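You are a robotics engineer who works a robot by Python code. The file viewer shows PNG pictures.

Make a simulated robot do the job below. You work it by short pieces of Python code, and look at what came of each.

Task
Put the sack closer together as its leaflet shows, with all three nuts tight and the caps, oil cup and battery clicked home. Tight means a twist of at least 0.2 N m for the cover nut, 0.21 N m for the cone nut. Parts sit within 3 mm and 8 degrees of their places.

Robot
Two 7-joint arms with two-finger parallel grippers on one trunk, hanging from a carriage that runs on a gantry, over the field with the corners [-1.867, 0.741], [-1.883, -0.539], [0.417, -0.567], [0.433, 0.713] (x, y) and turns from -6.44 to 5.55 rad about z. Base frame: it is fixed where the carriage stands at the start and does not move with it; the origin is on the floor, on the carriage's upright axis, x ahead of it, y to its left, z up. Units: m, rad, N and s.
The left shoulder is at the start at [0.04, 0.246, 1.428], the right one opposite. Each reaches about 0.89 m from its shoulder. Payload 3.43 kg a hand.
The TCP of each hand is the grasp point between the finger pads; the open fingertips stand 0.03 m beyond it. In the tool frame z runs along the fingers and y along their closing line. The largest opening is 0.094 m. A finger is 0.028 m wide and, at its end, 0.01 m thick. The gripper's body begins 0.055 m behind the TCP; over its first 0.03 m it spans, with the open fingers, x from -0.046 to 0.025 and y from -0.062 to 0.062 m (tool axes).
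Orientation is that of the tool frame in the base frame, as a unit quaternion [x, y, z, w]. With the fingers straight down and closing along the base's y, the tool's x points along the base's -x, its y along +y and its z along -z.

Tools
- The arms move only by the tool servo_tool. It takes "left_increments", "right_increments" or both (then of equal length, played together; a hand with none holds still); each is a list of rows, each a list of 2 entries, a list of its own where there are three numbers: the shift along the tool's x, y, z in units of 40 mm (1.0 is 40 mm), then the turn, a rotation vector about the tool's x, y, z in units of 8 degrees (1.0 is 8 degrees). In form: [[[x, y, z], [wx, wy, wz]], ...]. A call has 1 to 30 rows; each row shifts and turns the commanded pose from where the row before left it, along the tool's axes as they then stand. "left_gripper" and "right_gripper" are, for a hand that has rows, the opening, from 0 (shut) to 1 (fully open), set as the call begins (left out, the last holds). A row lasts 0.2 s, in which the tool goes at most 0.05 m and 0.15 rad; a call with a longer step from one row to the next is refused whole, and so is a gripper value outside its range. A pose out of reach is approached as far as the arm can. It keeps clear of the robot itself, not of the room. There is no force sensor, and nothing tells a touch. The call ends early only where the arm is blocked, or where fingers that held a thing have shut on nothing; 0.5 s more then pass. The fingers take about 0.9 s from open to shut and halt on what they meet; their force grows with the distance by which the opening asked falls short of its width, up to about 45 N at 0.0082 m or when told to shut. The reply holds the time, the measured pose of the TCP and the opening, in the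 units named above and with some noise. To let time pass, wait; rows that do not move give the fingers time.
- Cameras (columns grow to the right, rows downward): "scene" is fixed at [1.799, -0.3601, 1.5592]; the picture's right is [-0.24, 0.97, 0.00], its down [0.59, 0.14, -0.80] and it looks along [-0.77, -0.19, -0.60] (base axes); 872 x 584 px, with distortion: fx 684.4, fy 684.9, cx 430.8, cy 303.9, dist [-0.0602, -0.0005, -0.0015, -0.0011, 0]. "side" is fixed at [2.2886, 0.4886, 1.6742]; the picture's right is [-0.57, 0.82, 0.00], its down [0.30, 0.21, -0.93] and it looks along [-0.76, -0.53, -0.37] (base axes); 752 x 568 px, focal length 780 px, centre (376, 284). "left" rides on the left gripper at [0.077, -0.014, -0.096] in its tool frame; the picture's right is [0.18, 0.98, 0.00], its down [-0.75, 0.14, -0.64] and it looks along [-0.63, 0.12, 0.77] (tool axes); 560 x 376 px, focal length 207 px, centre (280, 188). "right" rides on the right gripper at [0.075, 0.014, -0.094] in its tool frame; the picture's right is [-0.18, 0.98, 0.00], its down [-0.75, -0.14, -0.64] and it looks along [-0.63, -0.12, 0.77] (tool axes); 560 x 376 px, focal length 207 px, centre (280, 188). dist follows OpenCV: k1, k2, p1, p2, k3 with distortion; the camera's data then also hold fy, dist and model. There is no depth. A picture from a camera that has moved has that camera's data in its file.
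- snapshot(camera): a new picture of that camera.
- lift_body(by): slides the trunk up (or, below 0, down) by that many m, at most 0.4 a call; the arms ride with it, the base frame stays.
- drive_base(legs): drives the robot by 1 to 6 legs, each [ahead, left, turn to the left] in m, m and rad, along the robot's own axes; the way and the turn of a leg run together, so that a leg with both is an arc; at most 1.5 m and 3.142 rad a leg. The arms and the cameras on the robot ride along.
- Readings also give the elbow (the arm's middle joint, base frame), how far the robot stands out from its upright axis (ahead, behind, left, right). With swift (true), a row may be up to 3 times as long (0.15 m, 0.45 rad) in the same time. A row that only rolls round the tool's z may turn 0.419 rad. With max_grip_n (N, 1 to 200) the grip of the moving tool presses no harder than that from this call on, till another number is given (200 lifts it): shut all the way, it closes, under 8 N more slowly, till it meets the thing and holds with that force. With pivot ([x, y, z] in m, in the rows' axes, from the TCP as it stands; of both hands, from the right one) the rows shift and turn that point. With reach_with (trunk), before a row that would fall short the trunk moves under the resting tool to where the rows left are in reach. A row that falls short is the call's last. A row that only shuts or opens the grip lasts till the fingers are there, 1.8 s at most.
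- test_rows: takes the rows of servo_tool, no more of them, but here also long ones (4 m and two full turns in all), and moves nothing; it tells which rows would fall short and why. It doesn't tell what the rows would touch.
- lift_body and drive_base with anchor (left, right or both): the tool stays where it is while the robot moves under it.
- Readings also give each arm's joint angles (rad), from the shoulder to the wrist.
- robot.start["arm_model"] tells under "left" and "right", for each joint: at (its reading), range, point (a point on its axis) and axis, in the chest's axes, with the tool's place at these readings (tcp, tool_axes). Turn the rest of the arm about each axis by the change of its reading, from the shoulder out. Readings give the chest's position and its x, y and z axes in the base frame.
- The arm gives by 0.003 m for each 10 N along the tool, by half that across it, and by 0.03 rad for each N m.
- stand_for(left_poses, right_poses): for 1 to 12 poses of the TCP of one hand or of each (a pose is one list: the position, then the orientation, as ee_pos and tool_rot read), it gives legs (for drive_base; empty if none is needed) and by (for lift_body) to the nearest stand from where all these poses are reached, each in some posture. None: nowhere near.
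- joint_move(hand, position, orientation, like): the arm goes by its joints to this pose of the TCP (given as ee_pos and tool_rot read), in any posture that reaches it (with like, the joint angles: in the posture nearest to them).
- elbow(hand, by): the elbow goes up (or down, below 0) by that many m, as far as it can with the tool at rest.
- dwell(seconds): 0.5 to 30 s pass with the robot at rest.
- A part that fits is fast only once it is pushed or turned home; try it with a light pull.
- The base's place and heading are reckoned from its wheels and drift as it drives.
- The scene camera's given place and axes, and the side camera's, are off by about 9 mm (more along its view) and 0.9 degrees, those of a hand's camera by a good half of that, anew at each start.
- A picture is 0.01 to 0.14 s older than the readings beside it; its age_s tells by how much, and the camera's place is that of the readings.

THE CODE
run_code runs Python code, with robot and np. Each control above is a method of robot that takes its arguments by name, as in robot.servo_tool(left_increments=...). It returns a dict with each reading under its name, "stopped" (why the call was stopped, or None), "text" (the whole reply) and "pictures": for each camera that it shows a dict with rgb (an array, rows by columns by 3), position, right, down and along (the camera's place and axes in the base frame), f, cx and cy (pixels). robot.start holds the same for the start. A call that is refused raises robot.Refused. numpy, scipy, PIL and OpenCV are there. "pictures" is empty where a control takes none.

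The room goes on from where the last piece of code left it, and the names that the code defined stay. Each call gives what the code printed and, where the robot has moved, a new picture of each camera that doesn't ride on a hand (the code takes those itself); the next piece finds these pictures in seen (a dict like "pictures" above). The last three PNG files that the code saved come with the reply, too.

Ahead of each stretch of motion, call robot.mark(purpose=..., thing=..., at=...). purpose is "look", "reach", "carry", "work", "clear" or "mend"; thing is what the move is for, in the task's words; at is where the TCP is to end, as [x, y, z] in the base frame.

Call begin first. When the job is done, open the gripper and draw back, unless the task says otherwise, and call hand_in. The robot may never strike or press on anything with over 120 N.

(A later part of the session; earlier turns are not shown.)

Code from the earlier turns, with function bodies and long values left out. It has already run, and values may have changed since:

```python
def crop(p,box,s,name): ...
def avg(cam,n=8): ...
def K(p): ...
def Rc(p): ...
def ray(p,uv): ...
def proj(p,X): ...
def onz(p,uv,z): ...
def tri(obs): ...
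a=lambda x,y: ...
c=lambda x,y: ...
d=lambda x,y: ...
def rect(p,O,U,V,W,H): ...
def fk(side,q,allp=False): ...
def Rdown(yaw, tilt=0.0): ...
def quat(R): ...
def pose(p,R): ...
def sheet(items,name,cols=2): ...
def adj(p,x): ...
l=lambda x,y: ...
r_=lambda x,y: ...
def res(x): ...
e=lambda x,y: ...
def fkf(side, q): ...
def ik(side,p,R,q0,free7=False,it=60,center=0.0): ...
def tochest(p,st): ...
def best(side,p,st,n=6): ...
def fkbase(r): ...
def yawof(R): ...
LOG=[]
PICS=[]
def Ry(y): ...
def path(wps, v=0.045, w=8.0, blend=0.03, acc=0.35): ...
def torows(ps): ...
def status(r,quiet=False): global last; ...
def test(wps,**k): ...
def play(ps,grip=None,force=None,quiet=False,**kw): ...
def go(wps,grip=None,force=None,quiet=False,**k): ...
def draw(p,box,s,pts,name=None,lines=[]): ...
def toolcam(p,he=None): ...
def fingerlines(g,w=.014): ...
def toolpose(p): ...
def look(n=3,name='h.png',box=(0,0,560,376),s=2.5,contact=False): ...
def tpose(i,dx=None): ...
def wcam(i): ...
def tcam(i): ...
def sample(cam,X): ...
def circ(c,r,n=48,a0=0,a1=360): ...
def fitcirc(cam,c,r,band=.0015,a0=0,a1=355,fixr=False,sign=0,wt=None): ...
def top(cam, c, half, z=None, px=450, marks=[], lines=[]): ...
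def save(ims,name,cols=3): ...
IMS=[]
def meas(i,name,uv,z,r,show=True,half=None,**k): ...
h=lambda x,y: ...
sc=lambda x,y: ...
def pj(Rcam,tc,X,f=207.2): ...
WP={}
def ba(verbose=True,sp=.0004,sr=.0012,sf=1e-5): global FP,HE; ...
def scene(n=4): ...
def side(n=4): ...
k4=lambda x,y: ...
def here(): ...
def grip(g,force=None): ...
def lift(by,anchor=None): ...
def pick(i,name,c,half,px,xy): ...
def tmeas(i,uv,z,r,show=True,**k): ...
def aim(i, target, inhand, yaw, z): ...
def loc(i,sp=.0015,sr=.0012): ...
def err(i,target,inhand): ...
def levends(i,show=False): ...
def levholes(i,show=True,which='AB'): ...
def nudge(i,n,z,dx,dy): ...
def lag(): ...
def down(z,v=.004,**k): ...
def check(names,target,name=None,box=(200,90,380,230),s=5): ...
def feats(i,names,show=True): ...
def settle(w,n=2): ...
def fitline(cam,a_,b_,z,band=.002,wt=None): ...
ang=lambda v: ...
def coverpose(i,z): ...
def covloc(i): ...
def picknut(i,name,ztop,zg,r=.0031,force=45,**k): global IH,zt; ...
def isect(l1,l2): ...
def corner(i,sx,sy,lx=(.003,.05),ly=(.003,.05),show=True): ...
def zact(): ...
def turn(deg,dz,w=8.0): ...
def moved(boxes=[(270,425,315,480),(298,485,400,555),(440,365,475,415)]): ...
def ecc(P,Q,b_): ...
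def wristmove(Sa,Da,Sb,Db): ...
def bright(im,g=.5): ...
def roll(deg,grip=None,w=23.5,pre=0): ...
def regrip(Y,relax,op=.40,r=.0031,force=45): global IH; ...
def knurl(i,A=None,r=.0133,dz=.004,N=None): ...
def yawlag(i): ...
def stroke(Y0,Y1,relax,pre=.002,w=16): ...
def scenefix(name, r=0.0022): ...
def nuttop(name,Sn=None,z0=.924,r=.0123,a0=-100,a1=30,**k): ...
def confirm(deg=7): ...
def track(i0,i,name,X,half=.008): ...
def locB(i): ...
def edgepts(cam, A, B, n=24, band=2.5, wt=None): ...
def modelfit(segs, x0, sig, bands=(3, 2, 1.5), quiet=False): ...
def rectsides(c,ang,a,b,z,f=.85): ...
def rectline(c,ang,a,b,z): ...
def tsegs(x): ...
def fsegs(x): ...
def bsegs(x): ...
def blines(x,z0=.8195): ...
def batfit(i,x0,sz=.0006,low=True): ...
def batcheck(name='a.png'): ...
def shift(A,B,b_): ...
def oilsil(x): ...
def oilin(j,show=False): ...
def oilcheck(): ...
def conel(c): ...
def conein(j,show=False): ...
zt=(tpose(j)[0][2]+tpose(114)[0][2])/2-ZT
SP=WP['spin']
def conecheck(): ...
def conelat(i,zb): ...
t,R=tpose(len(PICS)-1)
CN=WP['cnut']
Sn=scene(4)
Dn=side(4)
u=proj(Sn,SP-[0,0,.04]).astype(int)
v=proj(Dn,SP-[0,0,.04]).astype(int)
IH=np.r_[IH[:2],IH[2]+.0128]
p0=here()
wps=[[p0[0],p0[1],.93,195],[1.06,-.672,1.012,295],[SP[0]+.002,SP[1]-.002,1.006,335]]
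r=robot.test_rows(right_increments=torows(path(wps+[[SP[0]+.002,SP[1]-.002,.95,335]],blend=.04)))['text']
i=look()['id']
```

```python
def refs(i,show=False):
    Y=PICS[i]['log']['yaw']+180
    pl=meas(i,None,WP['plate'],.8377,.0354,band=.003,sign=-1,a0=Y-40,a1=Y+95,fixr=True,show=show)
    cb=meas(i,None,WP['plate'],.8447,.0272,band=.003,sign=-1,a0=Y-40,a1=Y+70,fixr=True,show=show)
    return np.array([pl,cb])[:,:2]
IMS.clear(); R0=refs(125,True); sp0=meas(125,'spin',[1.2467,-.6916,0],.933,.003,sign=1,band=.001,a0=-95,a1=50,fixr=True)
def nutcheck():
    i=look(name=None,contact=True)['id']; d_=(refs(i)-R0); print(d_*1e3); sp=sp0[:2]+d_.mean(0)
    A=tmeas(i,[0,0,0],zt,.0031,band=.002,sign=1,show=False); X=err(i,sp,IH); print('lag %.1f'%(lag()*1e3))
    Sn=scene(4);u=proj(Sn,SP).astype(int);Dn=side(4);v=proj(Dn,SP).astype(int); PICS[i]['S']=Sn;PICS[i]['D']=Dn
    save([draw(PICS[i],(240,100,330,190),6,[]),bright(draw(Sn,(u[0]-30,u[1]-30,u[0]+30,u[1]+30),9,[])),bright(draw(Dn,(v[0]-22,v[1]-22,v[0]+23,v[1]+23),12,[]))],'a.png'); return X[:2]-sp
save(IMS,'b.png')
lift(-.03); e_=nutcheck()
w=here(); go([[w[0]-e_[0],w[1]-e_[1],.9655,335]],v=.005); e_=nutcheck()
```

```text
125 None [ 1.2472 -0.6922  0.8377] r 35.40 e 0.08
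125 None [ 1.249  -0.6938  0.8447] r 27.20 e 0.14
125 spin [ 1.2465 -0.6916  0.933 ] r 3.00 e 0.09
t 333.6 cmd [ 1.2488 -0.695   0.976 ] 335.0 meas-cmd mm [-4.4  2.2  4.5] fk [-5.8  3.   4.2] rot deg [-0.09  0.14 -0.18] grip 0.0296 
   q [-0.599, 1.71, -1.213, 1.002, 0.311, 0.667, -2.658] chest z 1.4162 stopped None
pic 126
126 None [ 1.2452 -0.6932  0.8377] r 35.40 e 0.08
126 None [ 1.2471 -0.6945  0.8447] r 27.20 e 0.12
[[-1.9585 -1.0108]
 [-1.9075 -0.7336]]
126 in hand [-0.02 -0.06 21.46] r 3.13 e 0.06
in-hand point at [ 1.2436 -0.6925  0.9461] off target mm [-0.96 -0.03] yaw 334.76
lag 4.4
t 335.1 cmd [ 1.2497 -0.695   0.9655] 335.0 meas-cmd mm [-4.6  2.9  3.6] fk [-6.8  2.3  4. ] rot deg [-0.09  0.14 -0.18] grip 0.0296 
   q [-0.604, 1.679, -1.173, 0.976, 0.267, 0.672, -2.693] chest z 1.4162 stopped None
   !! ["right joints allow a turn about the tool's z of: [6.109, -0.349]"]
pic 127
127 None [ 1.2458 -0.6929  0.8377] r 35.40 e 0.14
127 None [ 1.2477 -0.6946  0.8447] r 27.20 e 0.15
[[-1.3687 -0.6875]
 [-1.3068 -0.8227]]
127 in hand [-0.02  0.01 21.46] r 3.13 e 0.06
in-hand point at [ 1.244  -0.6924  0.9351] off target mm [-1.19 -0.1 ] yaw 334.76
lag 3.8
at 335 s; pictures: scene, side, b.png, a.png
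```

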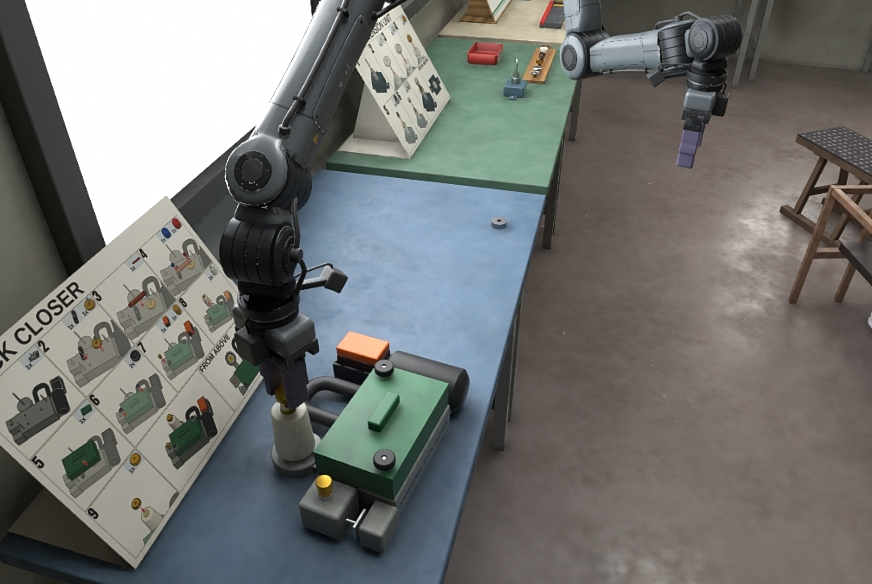

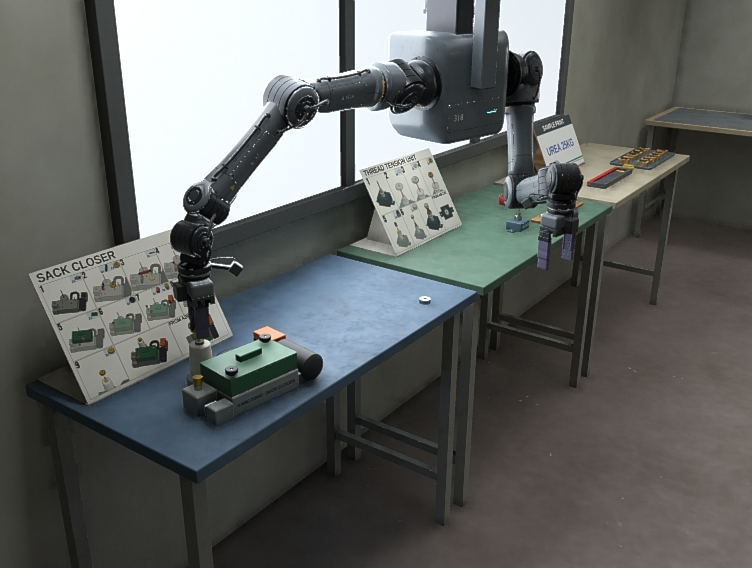

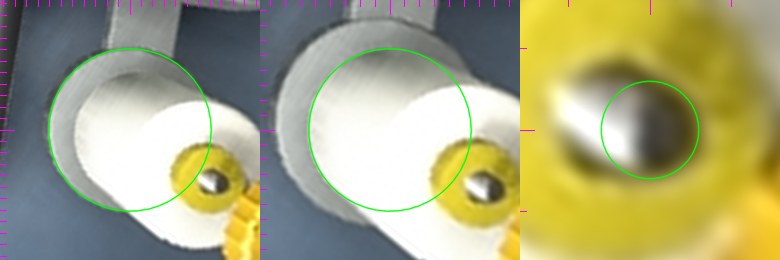

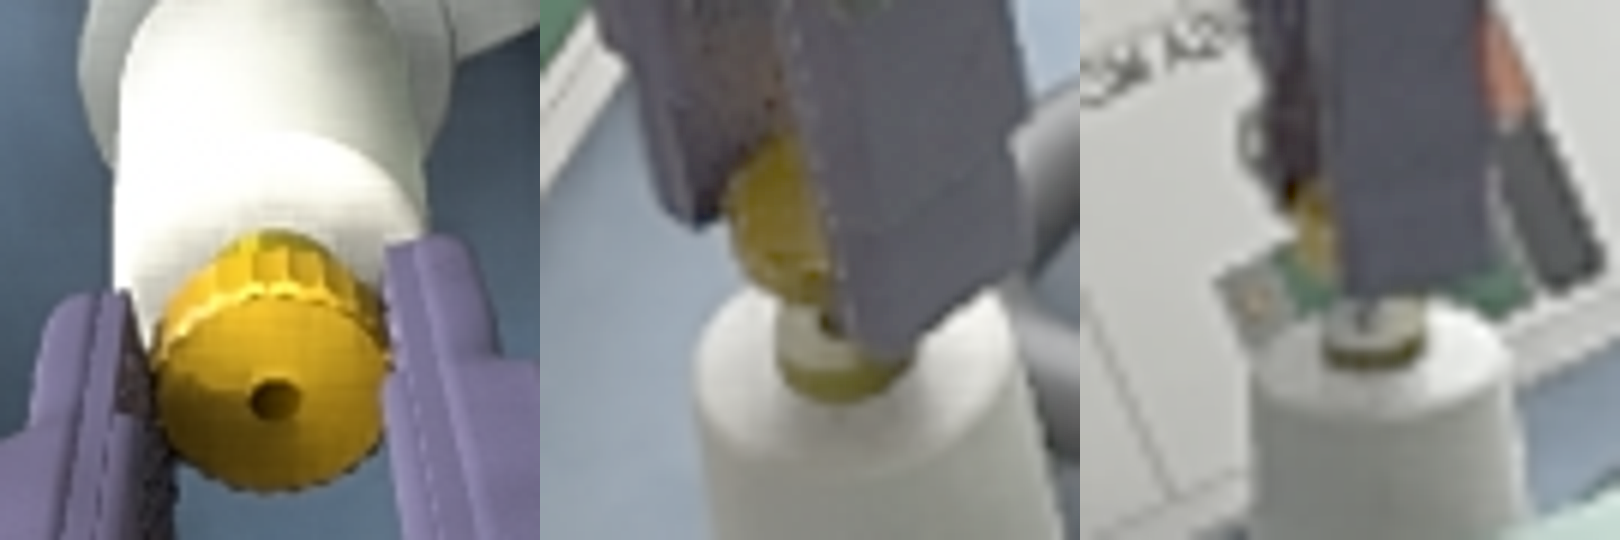

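```python
cc=[meas(k,None,[1.2465,-.692,0],.9155,.0102,wt=[0,0,1],band=.003,a0=155-30,a1=155+30,fixr=True,show=False) for k in (125,127)]
t,R=tpose(127); e2=(t+R@IH)[:2]-(sp0+cc[1]-cc[0])[:2]; u_=np.array([np.cos(np.radians(335)),np.sin(np.radians(335))]); print(e2*1e3,'along view',e2@u_*1e3,e_@u_*1e3)
assert abs((e2-e_)@u_)<.0012
e3=e_+u_*((e2-e_)@u_)*.5; w=here(); w[0]-=e3[0];w[1]-=e3[1]
go([[w[0],w[1],.9645,335],[w[0],w[1],.9585,335]],v=.002,blend=.0005); e_=nutcheck(); moved()
```

```text
125 None [ 1.2487 -0.6937  0.9155] r 10.20 e 0.08
127 None [ 1.2474 -0.6941  0.9155] r 10.20 e 0.07
[-1.1547 -0.4565] along view -0.8535373170178983 -1.0383987437637088
t 336.6 cmd [ 1.2508 -0.6948  0.9585] 335.0 meas-cmd mm [-5.7  1.5  4.6] fk [-4.7  2.1  5. ] rot deg [-0.05 -0.22 -0.18] grip 0.0297 
   q [-0.606, 1.658, -1.138, 0.955, 0.222, 0.672, -2.726] chest z 1.4162 stopped None
   !! ["right joints allow a turn about the tool's z of: [5.934, -0.349]"]
pic 128
128 None [ 1.2456 -0.6938  0.8377] r 35.40 e 0.13
128 None [ 1.2475 -0.6952  0.8447] r 27.20 e 0.09
[[-1.6033 -1.6209]
 [-1.4813 -1.4345]]
128 in hand [-0.19 -0.01 21.46] r 3.16 e 0.06
in-hand point at [ 1.2458 -0.6931  0.929 ] off target mm [ 0.79 -0.04] yaw 334.79
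lag 4.8
   machine shift px [array([10.71, -0.81], dtype=float32), array([ 0.08, -0.17], dtype=float32), array([ 0.13, -0.03], dtype=float32)]
at 337 s; pictures: scene, side, a.png
```

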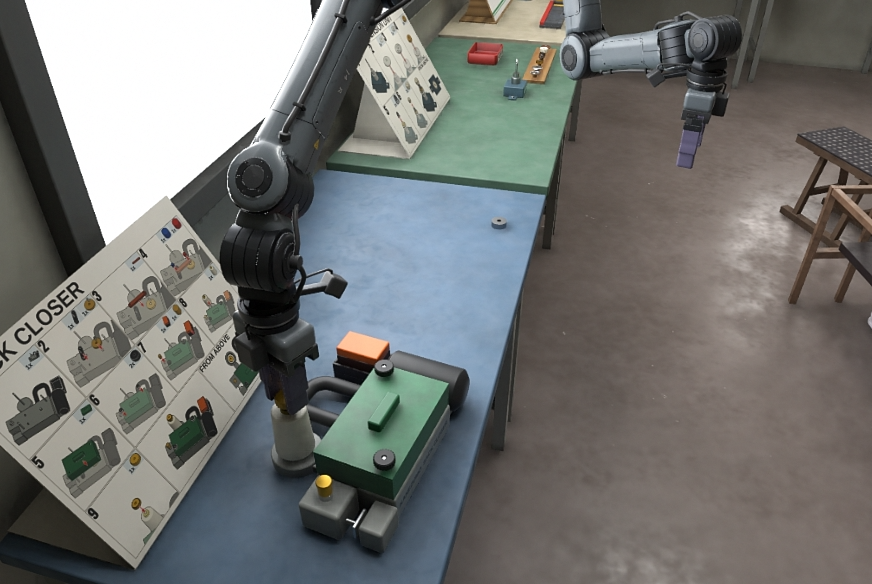

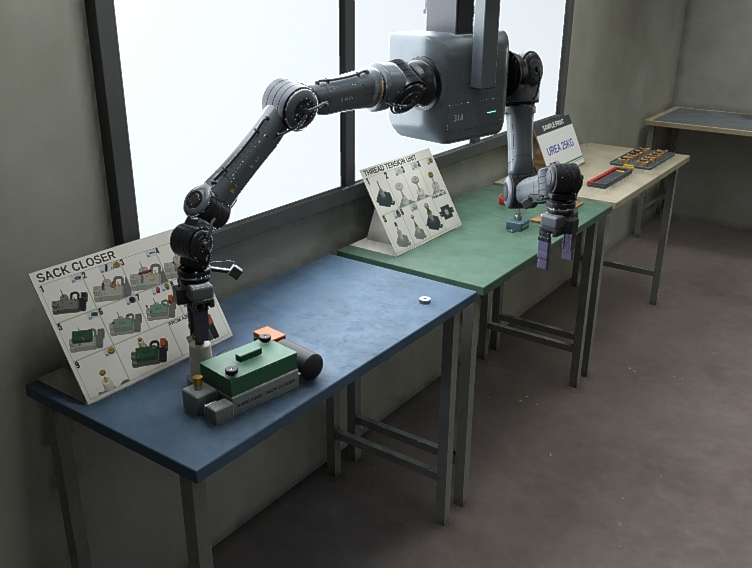

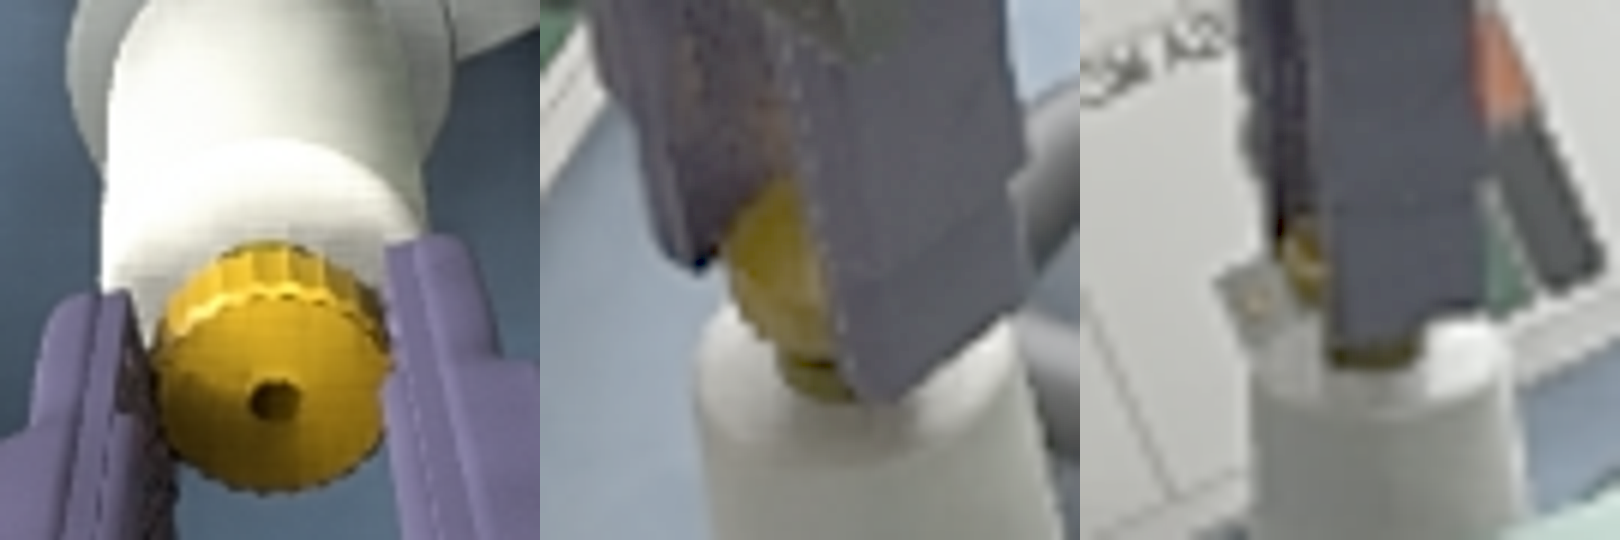

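```python
w=here(); go([[w[0]-.0004,w[1],.9545,335]],v=.002); e_=nutcheck(); moved()
```

```text
t 337.4 cmd [ 1.2504 -0.6948  0.9545] 335.0 meas-cmd mm [-5.2  1.5  8.5] fk [-4.3  2.6  8.6] rot deg [-0.02 -0.11 -0.29] grip 0.0294 
   q [-0.606, 1.655, -1.133, 0.951, 0.218, 0.677, -2.73] chest z 1.4164 stopped None
   !! ["right joints allow a turn about the tool's z of: [5.934, -0.349]"]
pic 129
129 None [ 1.2453 -0.6935  0.8377] r 35.40 e 0.14
129 None [ 1.2473 -0.6949  0.8447] r 27.20 e 0.09
[[-1.8659 -1.3173]
 [-1.7176 -1.1583]]
129 in hand [-0.15 -0.06 21.46] r 3.17 e 0.05
in-hand point at [ 1.2457 -0.6928  0.9288] off target mm [ 0.99 -0.06] yaw 334.86
lag 8.6
   machine shift px [array([ 8.18, -0.12], dtype=float32), array([ 0.1 , -0.19], dtype=float32), array([ 0.12, -0.02], dtype=float32)]
at 337 s; pictures: scene, side, a.png
```

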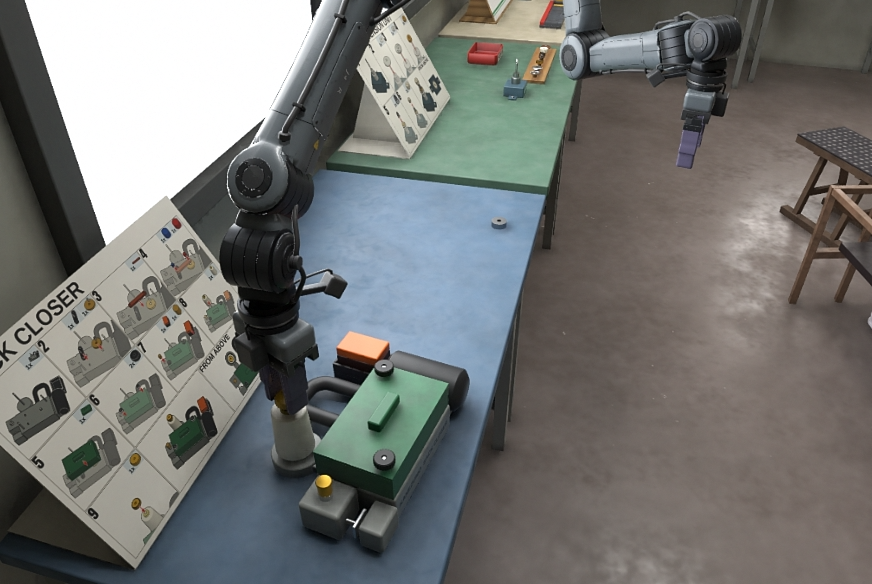

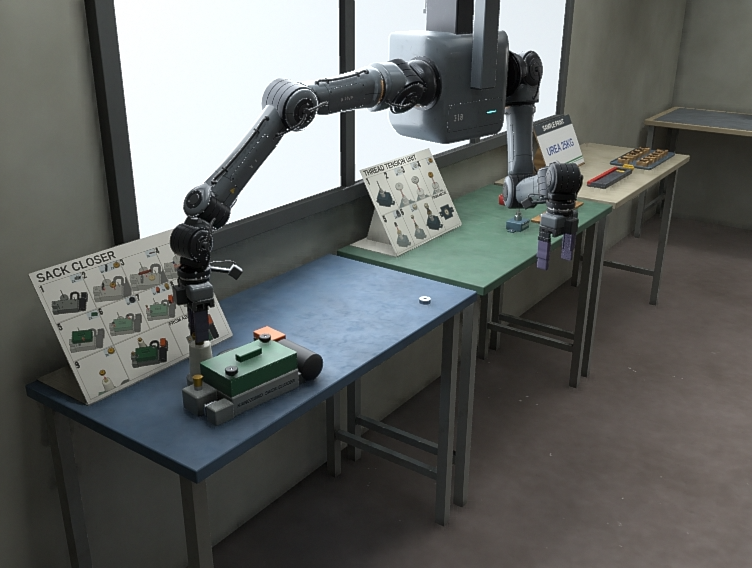

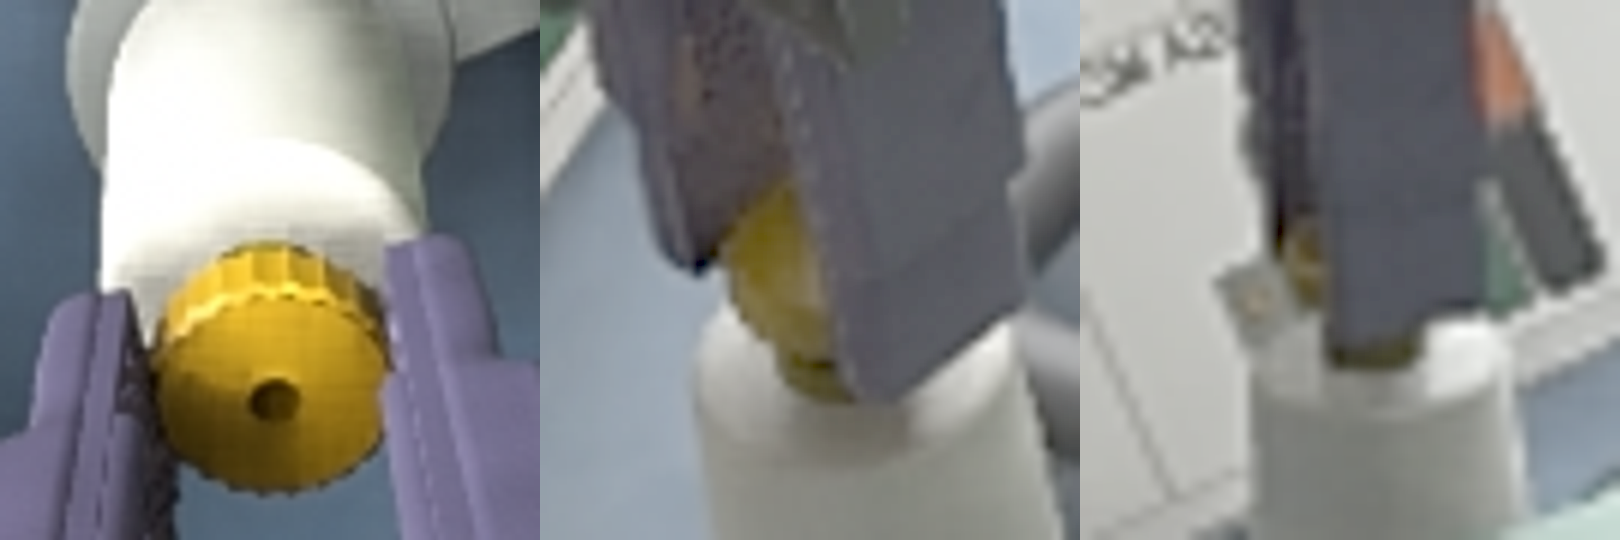

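```python
robot.mark(purpose='work',thing='cone nut',at=[float(SP[0]),float(SP[1]),.957])
def cnstate(name='a.png'):
    i=look(name=None,contact=True)['id']; A=tmeas(i,[0,0,0],zt,.0031,band=.002,sign=1,show=False); t,R=tpose(i)
    print('   tcp z %.4f lag %.1f yawlag %.2f'%(t[2],lag()*1e3,yawlag(i))); moved([(298,500,400,555),(440,365,475,415)])
    Sn=scene(4);u=proj(Sn,SP).astype(int);Dn=side(4);v=proj(Dn,SP).astype(int); PICS[i]['S']=Sn;PICS[i]['D']=Dn
    save([draw(PICS[i],(240,100,330,190),6,[]),bright(draw(Sn,(u[0]-30,u[1]-30,u[0]+30,u[1]+30),9,[])),bright(draw(Dn,(v[0]-22,v[1]-22,v[0]+23,v[1]+23),12,[]))],name); return i
w=here(); w[0]+=.0006; w[2]=.9568
play(np.array([w,[*w[:3],331]]+[[*w[:3],y] for y in np.linspace(323,207,9)]+[[*w[:3],203]])); cnstate()
```

```text
t 340.2 cmd [ 1.251  -0.6948  0.9568] 203.0 meas-cmd mm [-5.6  1.4  5.9] fk [-5.4  2.4  5.4] rot deg [-0.02  0.11 -0.16] grip 0.0293 
   q [-0.297, 1.646, -1.37, 0.951, 0.124, 0.691, -0.506] chest z 1.4162 stopped None
   !! ["right joints allow a turn about the tool's z of: [3.665, -2.618]"]
pic 130
130 in hand [-0.17 -0.02 21.46] r 3.05 e 0.05
   tcp z 0.9625 lag 5.7 yawlag -0.20
   machine shift px [array([ 0.15, -0.01], dtype=float32), array([ 0.15, -0.01], dtype=float32)]
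at 340 s; pictures: scene, side, a.png
```

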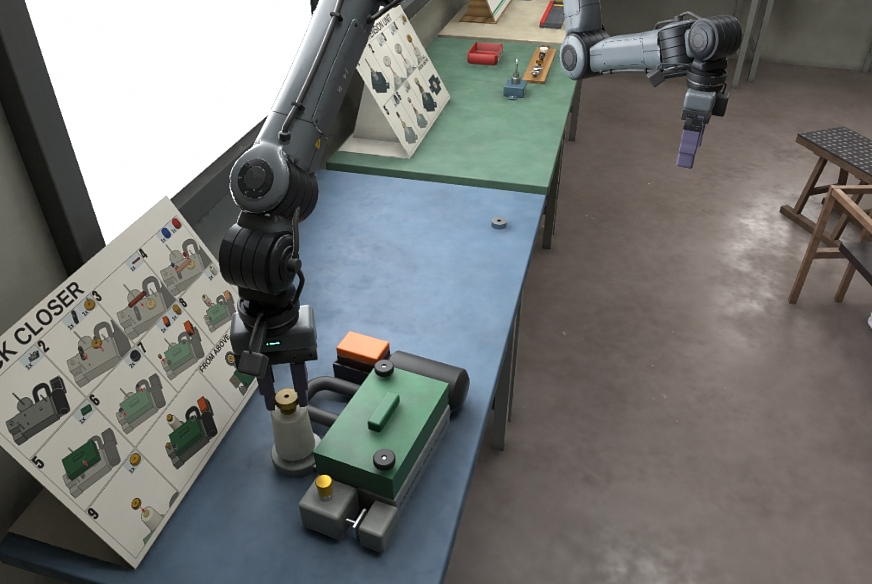

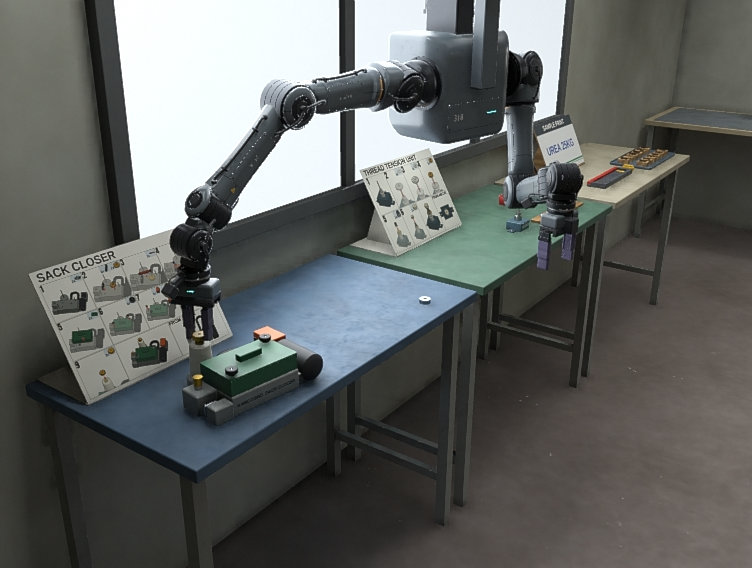

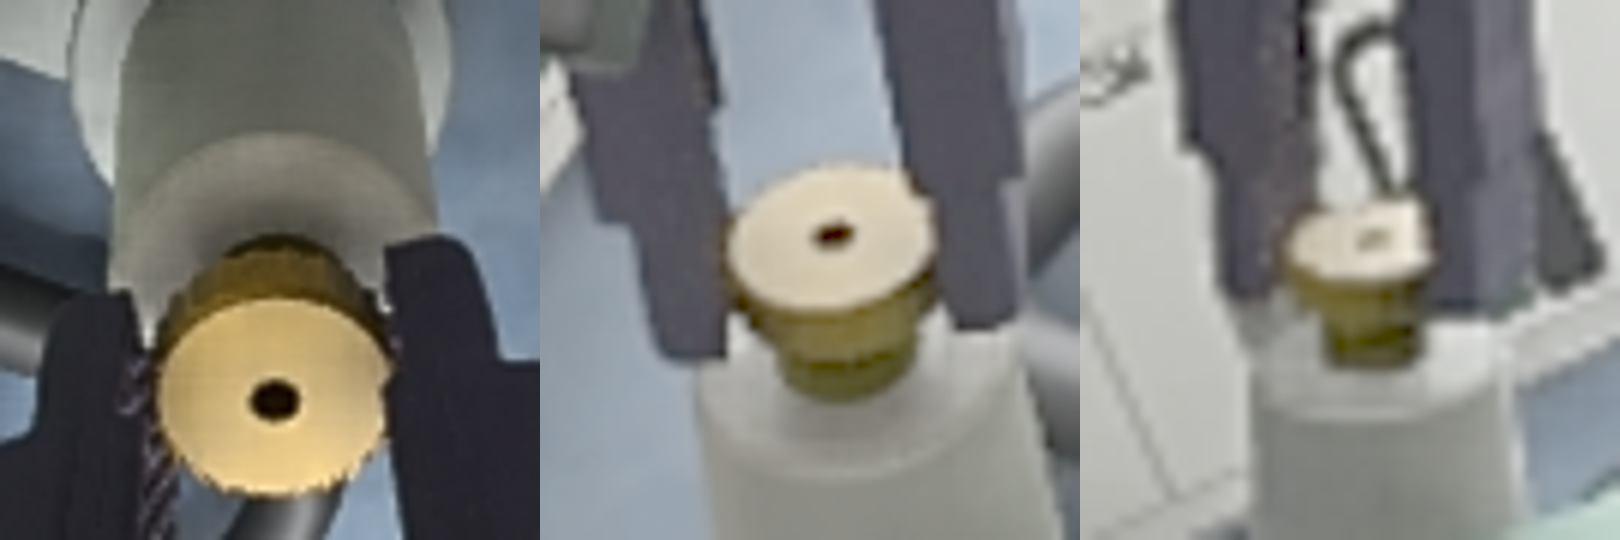

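```python
def holez(Sn,z0=.94):
    Sn=dict(Sn); Sn['position']=Sn['position']+scenefix('spindle')
    c_,rr,e_=fitcirc(Sn,[SP[0],SP[1],z0],.0031,band=.003,fixr=True,sign=1); uv=proj(Sn,c_)
    zs=np.arange(z0-.015,z0+.015,.00005); dd=[np.linalg.norm((onz(Sn,uv,z)-SP)[:2]) for z in zs]; k=int(np.argmin(dd)); print('   hole z %.4f miss %.2f'%(zs[k],dd[k]*1e3)); return zs[k]
holez(PICS[130]['S'])
def cw(Y1,dz,w=20):
    p0=here(); ps=path([[p0[0],p0[1],p0[2],Y1]],w=w,acc=.4); ps[:,:3]=[p0[0],p0[1],p0[2]-dz]
    ps=np.vstack([[p0[0],p0[1],p0[2]-dz,p0[3]],ps]) if abs(ps[0,3]-p0[3])>8 else ps
    play(ps)
cw(20,.0004); i=cnstate(); holez(PICS[i]['S'])
```

```text
hole z 0.9403 miss 0.24
t 342.7 cmd [ 1.251  -0.6948  0.9564] 20.0 meas-cmd mm [-3.9  1.6  4.6] fk [-4.6  1.9  6.5] rot deg [-0.02  0.11 -0.55] grip 0.0293 
   q [0.115, 1.648, -1.696, 0.956, 0.014, 0.691, 2.597] chest z 1.4162 stopped None
   !! ["right joints allow a turn about the tool's z of: [0.524, -5.76]"]
pic 131
131 in hand [-0.24 -0.01 21.46] r 3.30 e 0.10
   tcp z 0.9620 lag 5.6 yawlag -0.45
   machine shift px [array([ 0.15, -0.01], dtype=float32), array([ 0.14, -0.01], dtype=float32)]
   hole z 0.9398 miss 0.34
at 343 s; pictures: scene, side, a.png
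```

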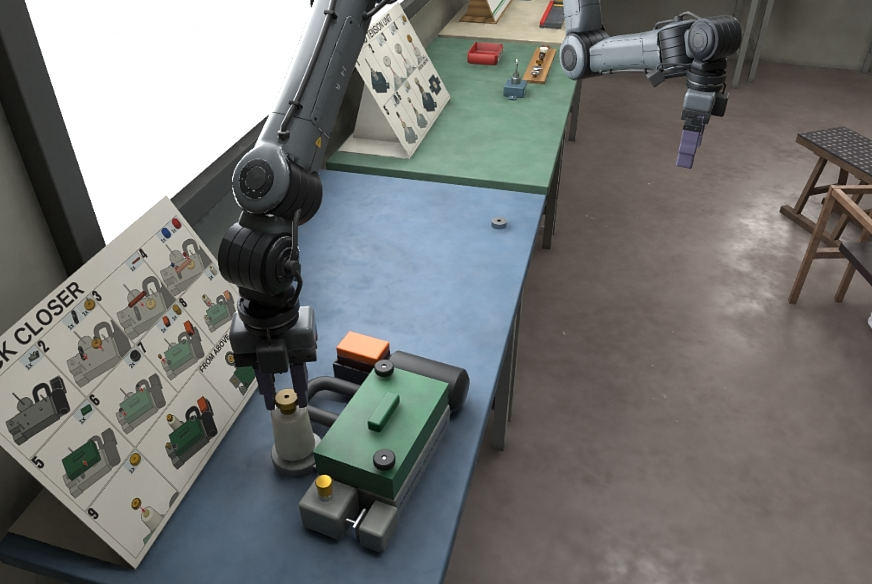

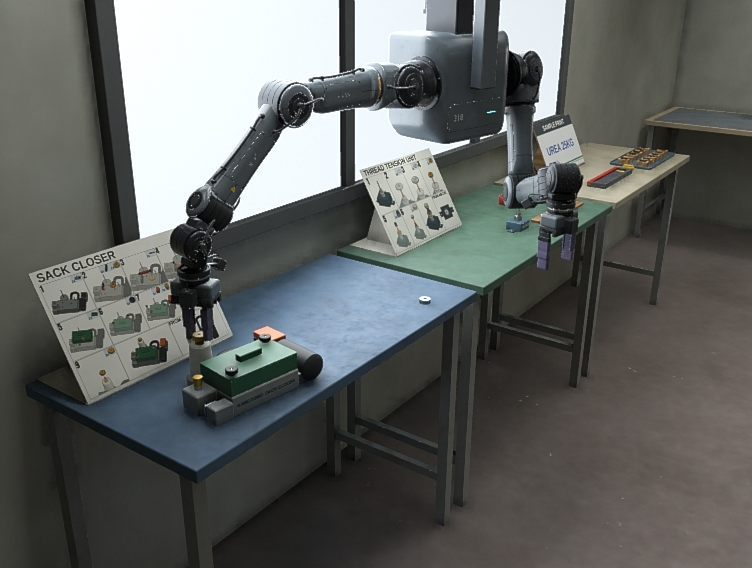

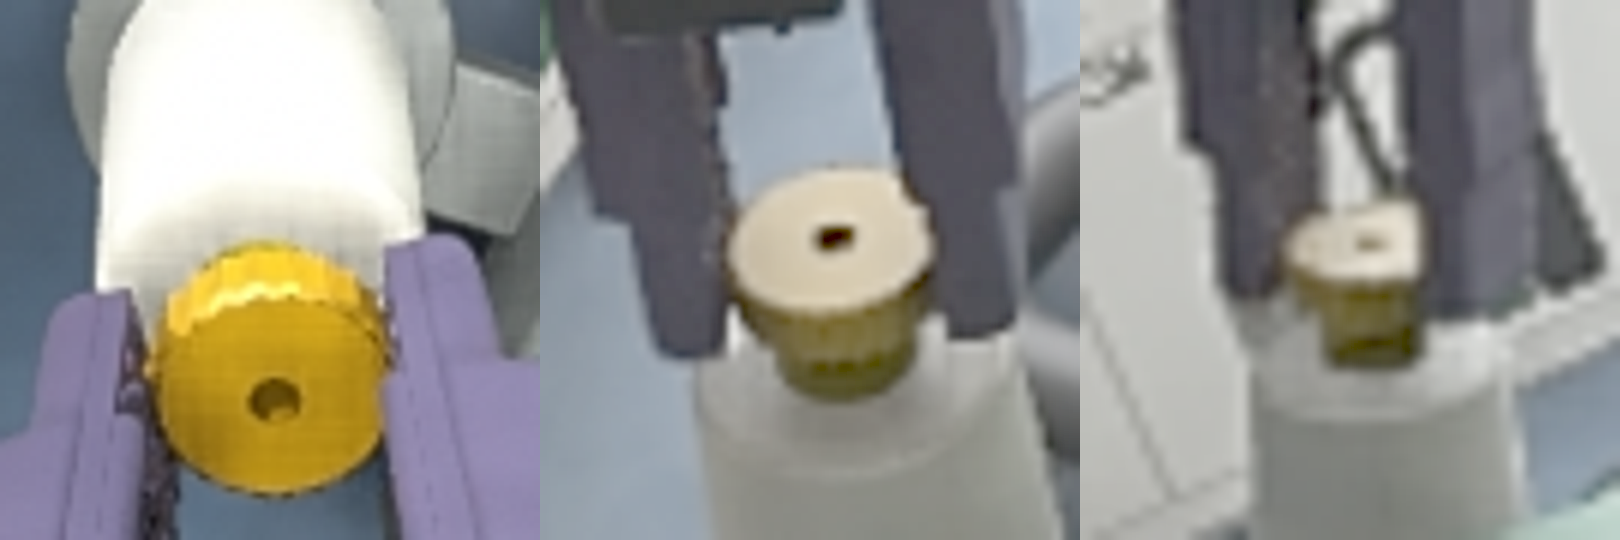

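```python
HZ=[.9398]
def cstroke(Y0=355,Y1=15,w=20):
    relax=float(np.clip(lag()-.0048,0,.0016))
    p0=here();p0[2]+=relax
    play(np.array([p0]*3),grip=.47,quiet=True); roll(Y0-p0[3])
    j=look(name=None)['id']; A=tmeas(j,[0,0,0],tpose(j)[0][2]-HZ[-1]-.0007,.0031,band=.0025,sign=1,show=False); print('   free lag %.1f'%(lag()*1e3))
    assert np.linalg.norm(A[:2])<.003
    grip(0,force=45); cw(Y1,.0017,w); i=cnstate(); HZ.append(holez(PICS[i]['S'],HZ[-1]-.0009)); return yawlag(i)
for k in range(2):
    yl=cstroke()
    if yl>.3 or HZ[-2]-HZ[-1]<.0004: break
print(HZ)
```

```text
!! ["right joints allow a turn about the tool's z of: [0.524, -5.76]"]
t 347.7 cmd [ 1.251  -0.6948  0.9572] 355.0 meas-cmd mm [-5.7  1.8  3.1] fk [-6.   1.9  4.7] rot deg [ 0.    0.   -0.04] grip 0.0444 
   q [-0.798, 1.658, -0.988, 0.941, 0.276, 0.674, -3.032] chest z 1.4162 stopped None
   !! ["right joints allow a turn about the tool's z of: [6.283, 0.0]"]
pic 132
132 in hand [-0.26 -0.36 20.58] r 3.19 e 0.06
   free lag 3.9
t 348.6 cmd [ 1.251  -0.6948  0.9572] 355.0 meas-cmd mm [-5.7  1.8  3.1] fk [-5.8  2.3  4.4] rot deg [ 0.    0.   -0.16] grip 0.0304 
   q [-0.806, 1.658, -0.981, 0.941, 0.279, 0.672, -3.03] chest z 1.4162 stopped None
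   !! ["right joints allow a turn about the tool's z of: [6.283, 0.0]"]
t 352.8 cmd [ 1.251  -0.6948  0.9555] 15.0 meas-cmd mm [-4.3  2.7  5.6] fk [-5.3  1.8  5.7] rot deg [ 0.2   0.26 -0.64] grip 0.0304 
   q [0.007, 1.641, -1.616, 0.948, 0.052, 0.696, 2.716] chest z 1.4162 stopped None
   !! ["right joints allow a turn about the tool's z of: [0.349, -5.934]"]
pic 133
133 in hand [-0.93 -0.04 21.46] r 3.24 e 0.05
   tcp z 0.9611 lag 5.7 yawlag -0.45
   machine shift px [array([ 0.14, -0.01], dtype=float32), array([ 0.14, -0.02], dtype=float32)]
   hole z 0.9389 miss 0.27
   !! ["right joints allow a turn about the tool's z of: [0.349, -5.934]"]
t 357.6 cmd [ 1.251  -0.6948  0.9563] 355.0 meas-cmd mm [-4.4  3.1  4.8] fk [-5.1  3.2  4.8] rot deg [ 0.    0.11 -0.04] grip 0.0443 
   q [-0.829, 1.655, -0.955, 0.934, 0.278, 0.677, -3.03] chest z 1.4162 stopped None
   !! ["right joints allow a turn about the tool's z of: [6.283, 0.0]"]
pic 134
134 in hand [-0.58 -1.02 21.51] r 3.21 e 0.06
   free lag 4.8
t 358.6 cmd [ 1.251  -0.6948  0.9563] 355.0 meas-cmd mm [-4.6  3.   4.8] fk [-6.   3.2  4.1] rot deg [ 0.01  0.23 -0.04] grip 0.0292 
   q [-0.848, 1.655, -0.939, 0.934, 0.283, 0.677, -3.026] chest z 1.4162 stopped None
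   !! ["right joints allow a turn about the tool's z of: [6.283, 0.0]"]
t 362.8 cmd [ 1.251  -0.6948  0.9546] 15.0 meas-cmd mm [-4.4  1.6  5.2] fk [-6.   3.   5.1] rot deg [ 0.11  0.01 -0.18] grip 0.0287 
   q [-0.038, 1.641, -1.574, 0.953, 0.054, 0.688, 2.716] chest z 1.4161 stopped None
   !! ["right joints allow a turn about the tool's z of: [0.349, -5.934]"]
pic 135
135 in hand [-1.4  -0.07 21.46] r 3.24 e 0.06
   tcp z 0.9598 lag 5.1 yawlag -0.24
   machine shift px [array([ 0.15, -0.03], dtype=float32), array([ 0.12, -0.01], dtype=float32)]
   hole z 0.9382 miss 0.18
[0.9398, np.float64(0.9388999999999983), np.float64(0.9381999999999966)]
at 363 s; pictures: scene, side, a.png
```

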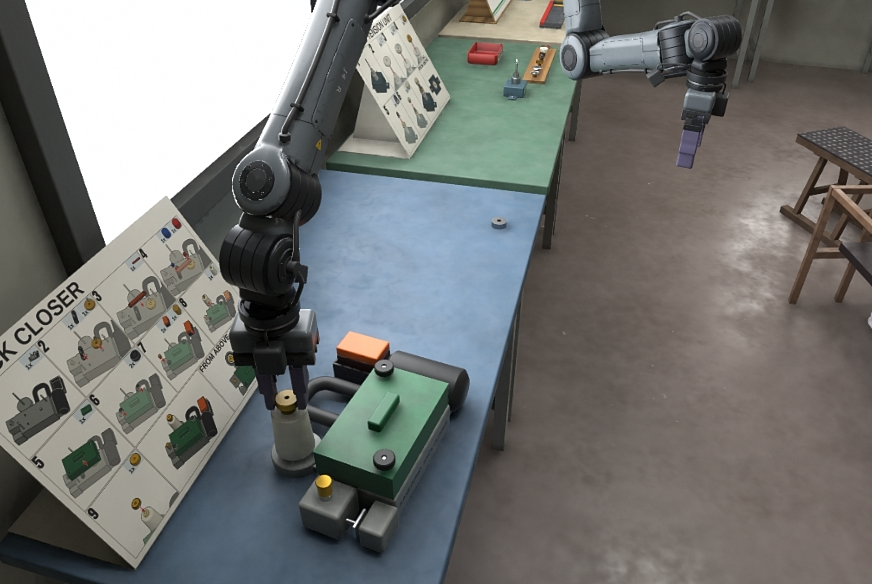

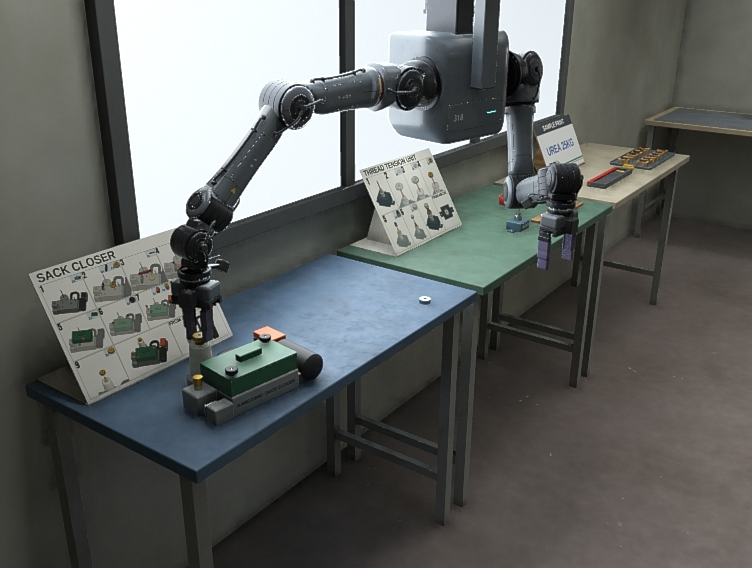

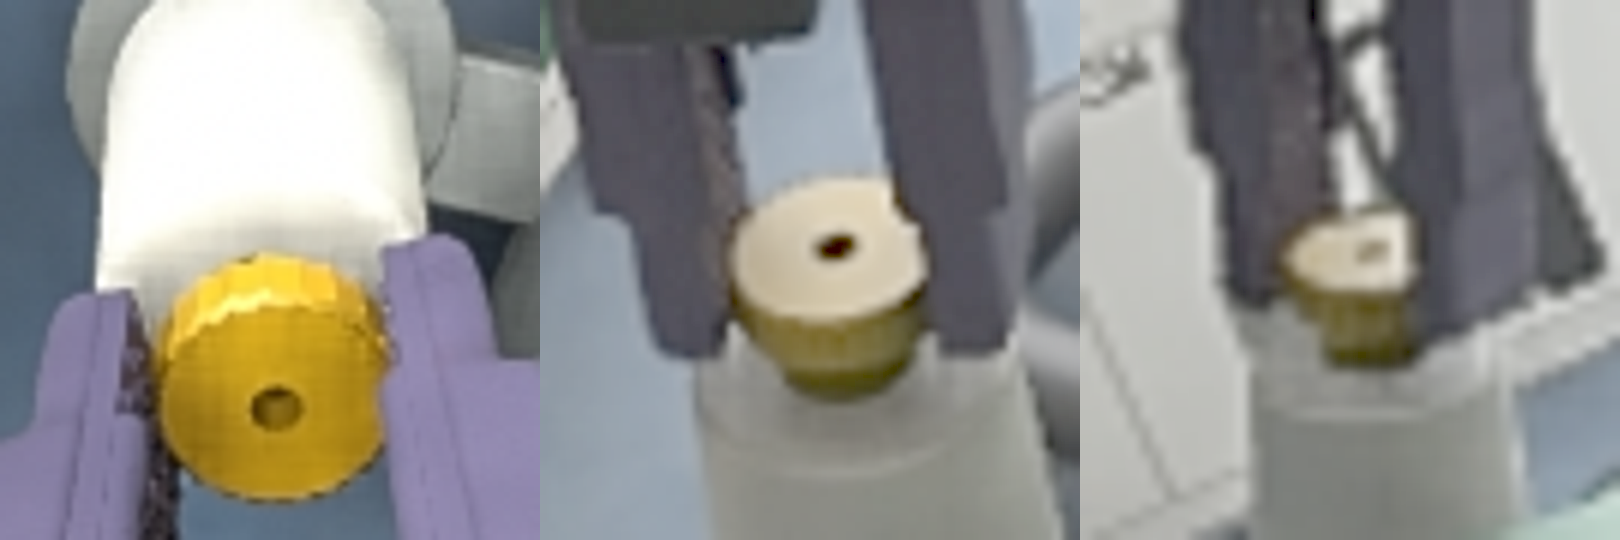

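```python
def cstroke(Y0=347,Y1=12,w=20,dxy=(0,0)):
    relax=float(np.clip(lag()-.0043,.0006,.0018))
    p0=here();p0[2]+=relax;p0[0]+=dxy[0];p0[1]+=dxy[1]
    play(np.array([p0]*3),grip=.47,quiet=True); roll(Y0-p0[3])
    j=look(name=None)['id']; A=tmeas(j,[0,0,0],tpose(j)[0][2]-HZ[-1]-.0007,.0031,band=.0025,sign=1,show=False); print('   free lag %.1f'%(lag()*1e3))
    assert np.linalg.norm(A[:2])<.003
    grip(0,force=45); cw(Y1,.0017,w); i=cnstate(); HZ.append(holez(PICS[i]['S'],HZ[-1]-.0009)); return yawlag(i)
for k in range(2):
    yl=cstroke(dxy=(.0002,-.0004) if k==0 else (0,0))
    if yl>.2 or HZ[-2]-HZ[-1]<.0004: break
print(HZ)
```

```text
!! ["right joints allow a turn about the tool's z of: [0.349, -5.934]"]
t 367.7 cmd [ 1.2512 -0.6952  0.9555] 347.0 meas-cmd mm [-4.5  2.9  4.2] fk [-6.   3.   3.8] rot deg [-0.11  0.01 -0.1 ] grip 0.0439 
   q [-0.792, 1.649, -0.974, 0.934, 0.251, 0.679, -2.911] chest z 1.4162 stopped None
   !! ["right joints allow a turn about the tool's z of: [6.109, -0.175]"]
pic 136
136 in hand [-0.36 -0.39 20.56] r 3.20 e 0.06
   free lag 4.0
t 368.6 cmd [ 1.2512 -0.6952  0.9555] 347.0 meas-cmd mm [-4.6  2.7  4.1] fk [-6.   2.9  3.8] rot deg [-0.11  0.01 -0.1 ] grip 0.0302 
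   q [-0.792, 1.649, -0.974, 0.934, 0.251, 0.679, -2.909] chest z 1.4162 stopped None
   !! ["right joints allow a turn about the tool's z of: [6.109, -0.175]"]
t 372.8 cmd [ 1.2512 -0.6952  0.9538] 12.0 meas-cmd mm [-4.8  3.1  4.8] fk [-5.6  2.1  5. ] rot deg [ 0.1   0.13 -0.52] grip 0.0302 
   q [-0.042, 1.634, -1.573, 0.941, 0.056, 0.695, 2.772] chest z 1.4162 stopped None
   !! ["right joints allow a turn about the tool's z of: [0.175, -5.934]"]
pic 137
137 in hand [-0.8  -0.06 21.46] r 3.24 e 0.06
   tcp z 0.9587 lag 4.9 yawlag -0.37
   machine shift px [array([ 0.14, -0.  ], dtype=float32), array([ 0.14, -0.01], dtype=float32)]
   hole z 0.9369 miss 0.24
   !! ["right joints allow a turn about the tool's z of: [0.175, -5.934]"]
t 377.7 cmd [ 1.2512 -0.6952  0.9544] 347.0 meas-cmd mm [-5.2  3.6  4.5] fk [-5.9  3.2  4.7] rot deg [-0.1   0.13  0.14] grip 0.0444 
   q [-0.766, 1.648, -0.99, 0.935, 0.236, 0.681, -2.925] chest z 1.4162 stopped None
   !! ["right joints allow a turn about the tool's z of: [6.109, -0.175]"]
pic 138
138 in hand [-0.56 -0.66 21.35] r 3.16 e 0.05
   free lag 4.6
t 378.9 cmd [ 1.2512 -0.6952  0.9544] 347.0 meas-cmd mm [-5.   1.6  3.5] fk [-6.4  2.7  4. ] rot deg [-0.1   0.13  0.14] grip 0.0296 
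   q [-0.766, 1.646, -0.99, 0.934, 0.237, 0.681, -2.925] chest z 1.4162 stopped None
   !! ["right joints allow a turn about the tool's z of: [6.109, -0.175]"]
t 383.3 cmd [ 1.2512 -0.6952  0.9527] 12.0 meas-cmd mm [-6.4  2.4  5.3] fk [-6.6  2.8  4.7] rot deg [ 0.1   0.13 -0.29] grip 0.029 
   q [-0.063, 1.634, -1.559, 0.946, 0.07, 0.688, 2.78] chest z 1.4162 stopped None
   !! ["right joints allow a turn about the tool's z of: [0.175, -5.934]"]
pic 139
139 in hand [-2.28 -0.17 21.46] r 3.23 e 0.07
   tcp z 0.9577 lag 5.0 yawlag -0.37
   machine shift px [array([ 0.13, -0.01], dtype=float32), array([ 0.13, -0.01], dtype=float32)]
   hole z 0.9367 miss 0.14
[0.9398, np.float64(0.9388999999999983), np.float64(0.9381999999999966), np.float64(0.936949999999995), np.float64(0.9367499999999932)]
at 383 s; pictures: scene, side, a.png
```

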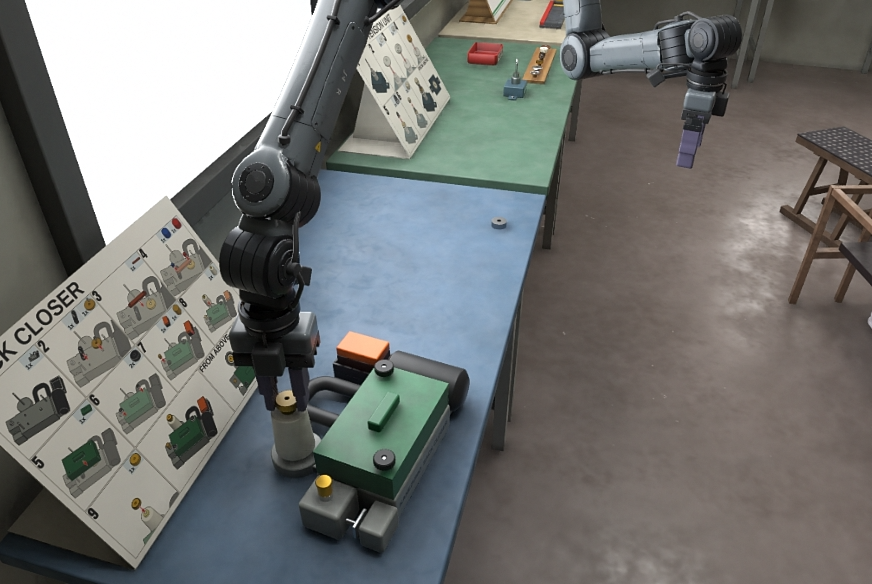

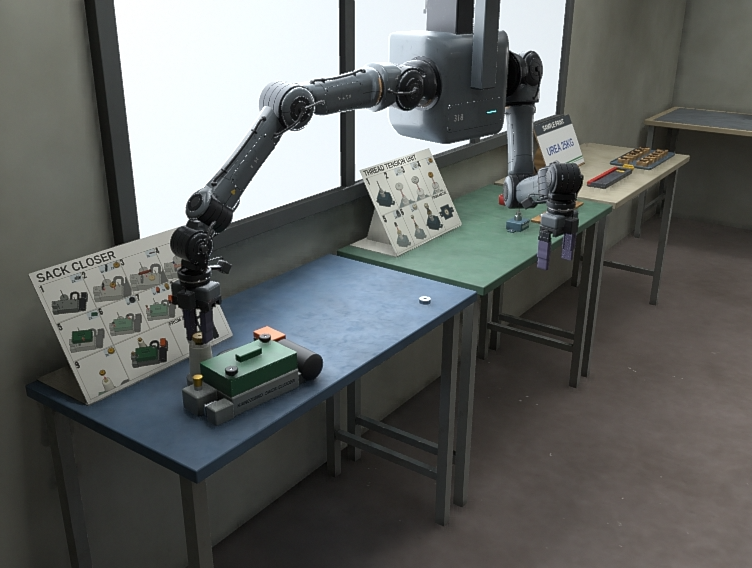

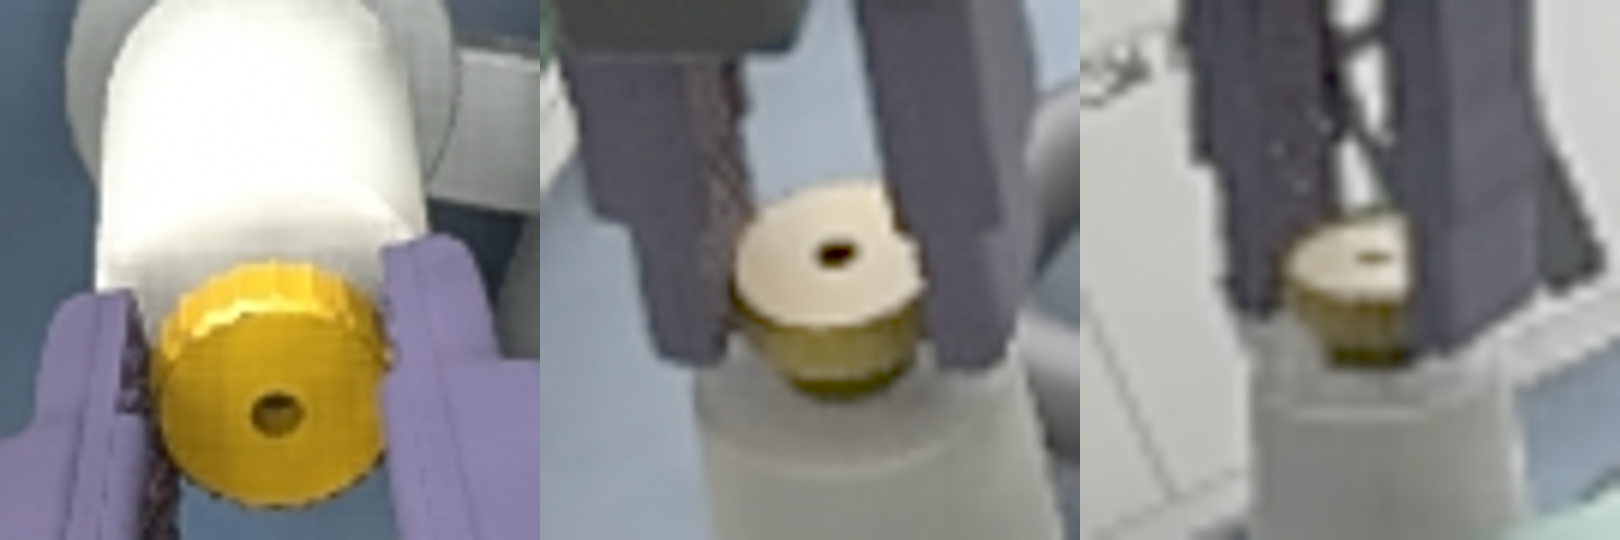

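```python
def edgez(Sn,z0):
    Sn=dict(Sn); Sn['position']=Sn['position']+scenefix('spindle')
    def sg(x):
        o=[]
        for a in (5,31,57,190,211,232):
            t=np.radians([a-10,a+10]); P=np.c_[SP[0]+x[1]*np.cos(t),SP[1]+x[1]*np.sin(t),[x[0]]*2]; o.append((Sn,P[0],P[1],[1,1,1] if a<90 else [1,0,-1]))
        return o
    return modelfit(sg,[z0,.0138],np.array([.003,.001]),bands=(2,1.5,1.2),quiet=True)
for i,z in zip((130,131,133,135,137,139),[.9403]+HZ): print(i,np.round(edgez(PICS[i]['S'],z)*1e3,2))
u=proj(PICS[139]['S'],SP).astype(int);v=proj(PICS[139]['D'],SP).astype(int)
save([bright(draw(PICS[i]['S'],(u[0]-13,u[1]-15,u[0]+19,u[1]+21),12,[])) for i in (131,133,135,137,139)]+[bright(draw(PICS[i]['D'],(v[0]-9,v[1]-12,v[0]+15,v[1]+15),16,[])) for i in (131,133,135,137,139)],'a.png',5)
```

```text
130 [940.3   14.36]
131 [940.   14.5]
133 [938.84  14.44]
135 [938.25  14.43]
137 [937.05  14.38]
139 [936.81  14.32]
at 383 s; pictures: a.png
```

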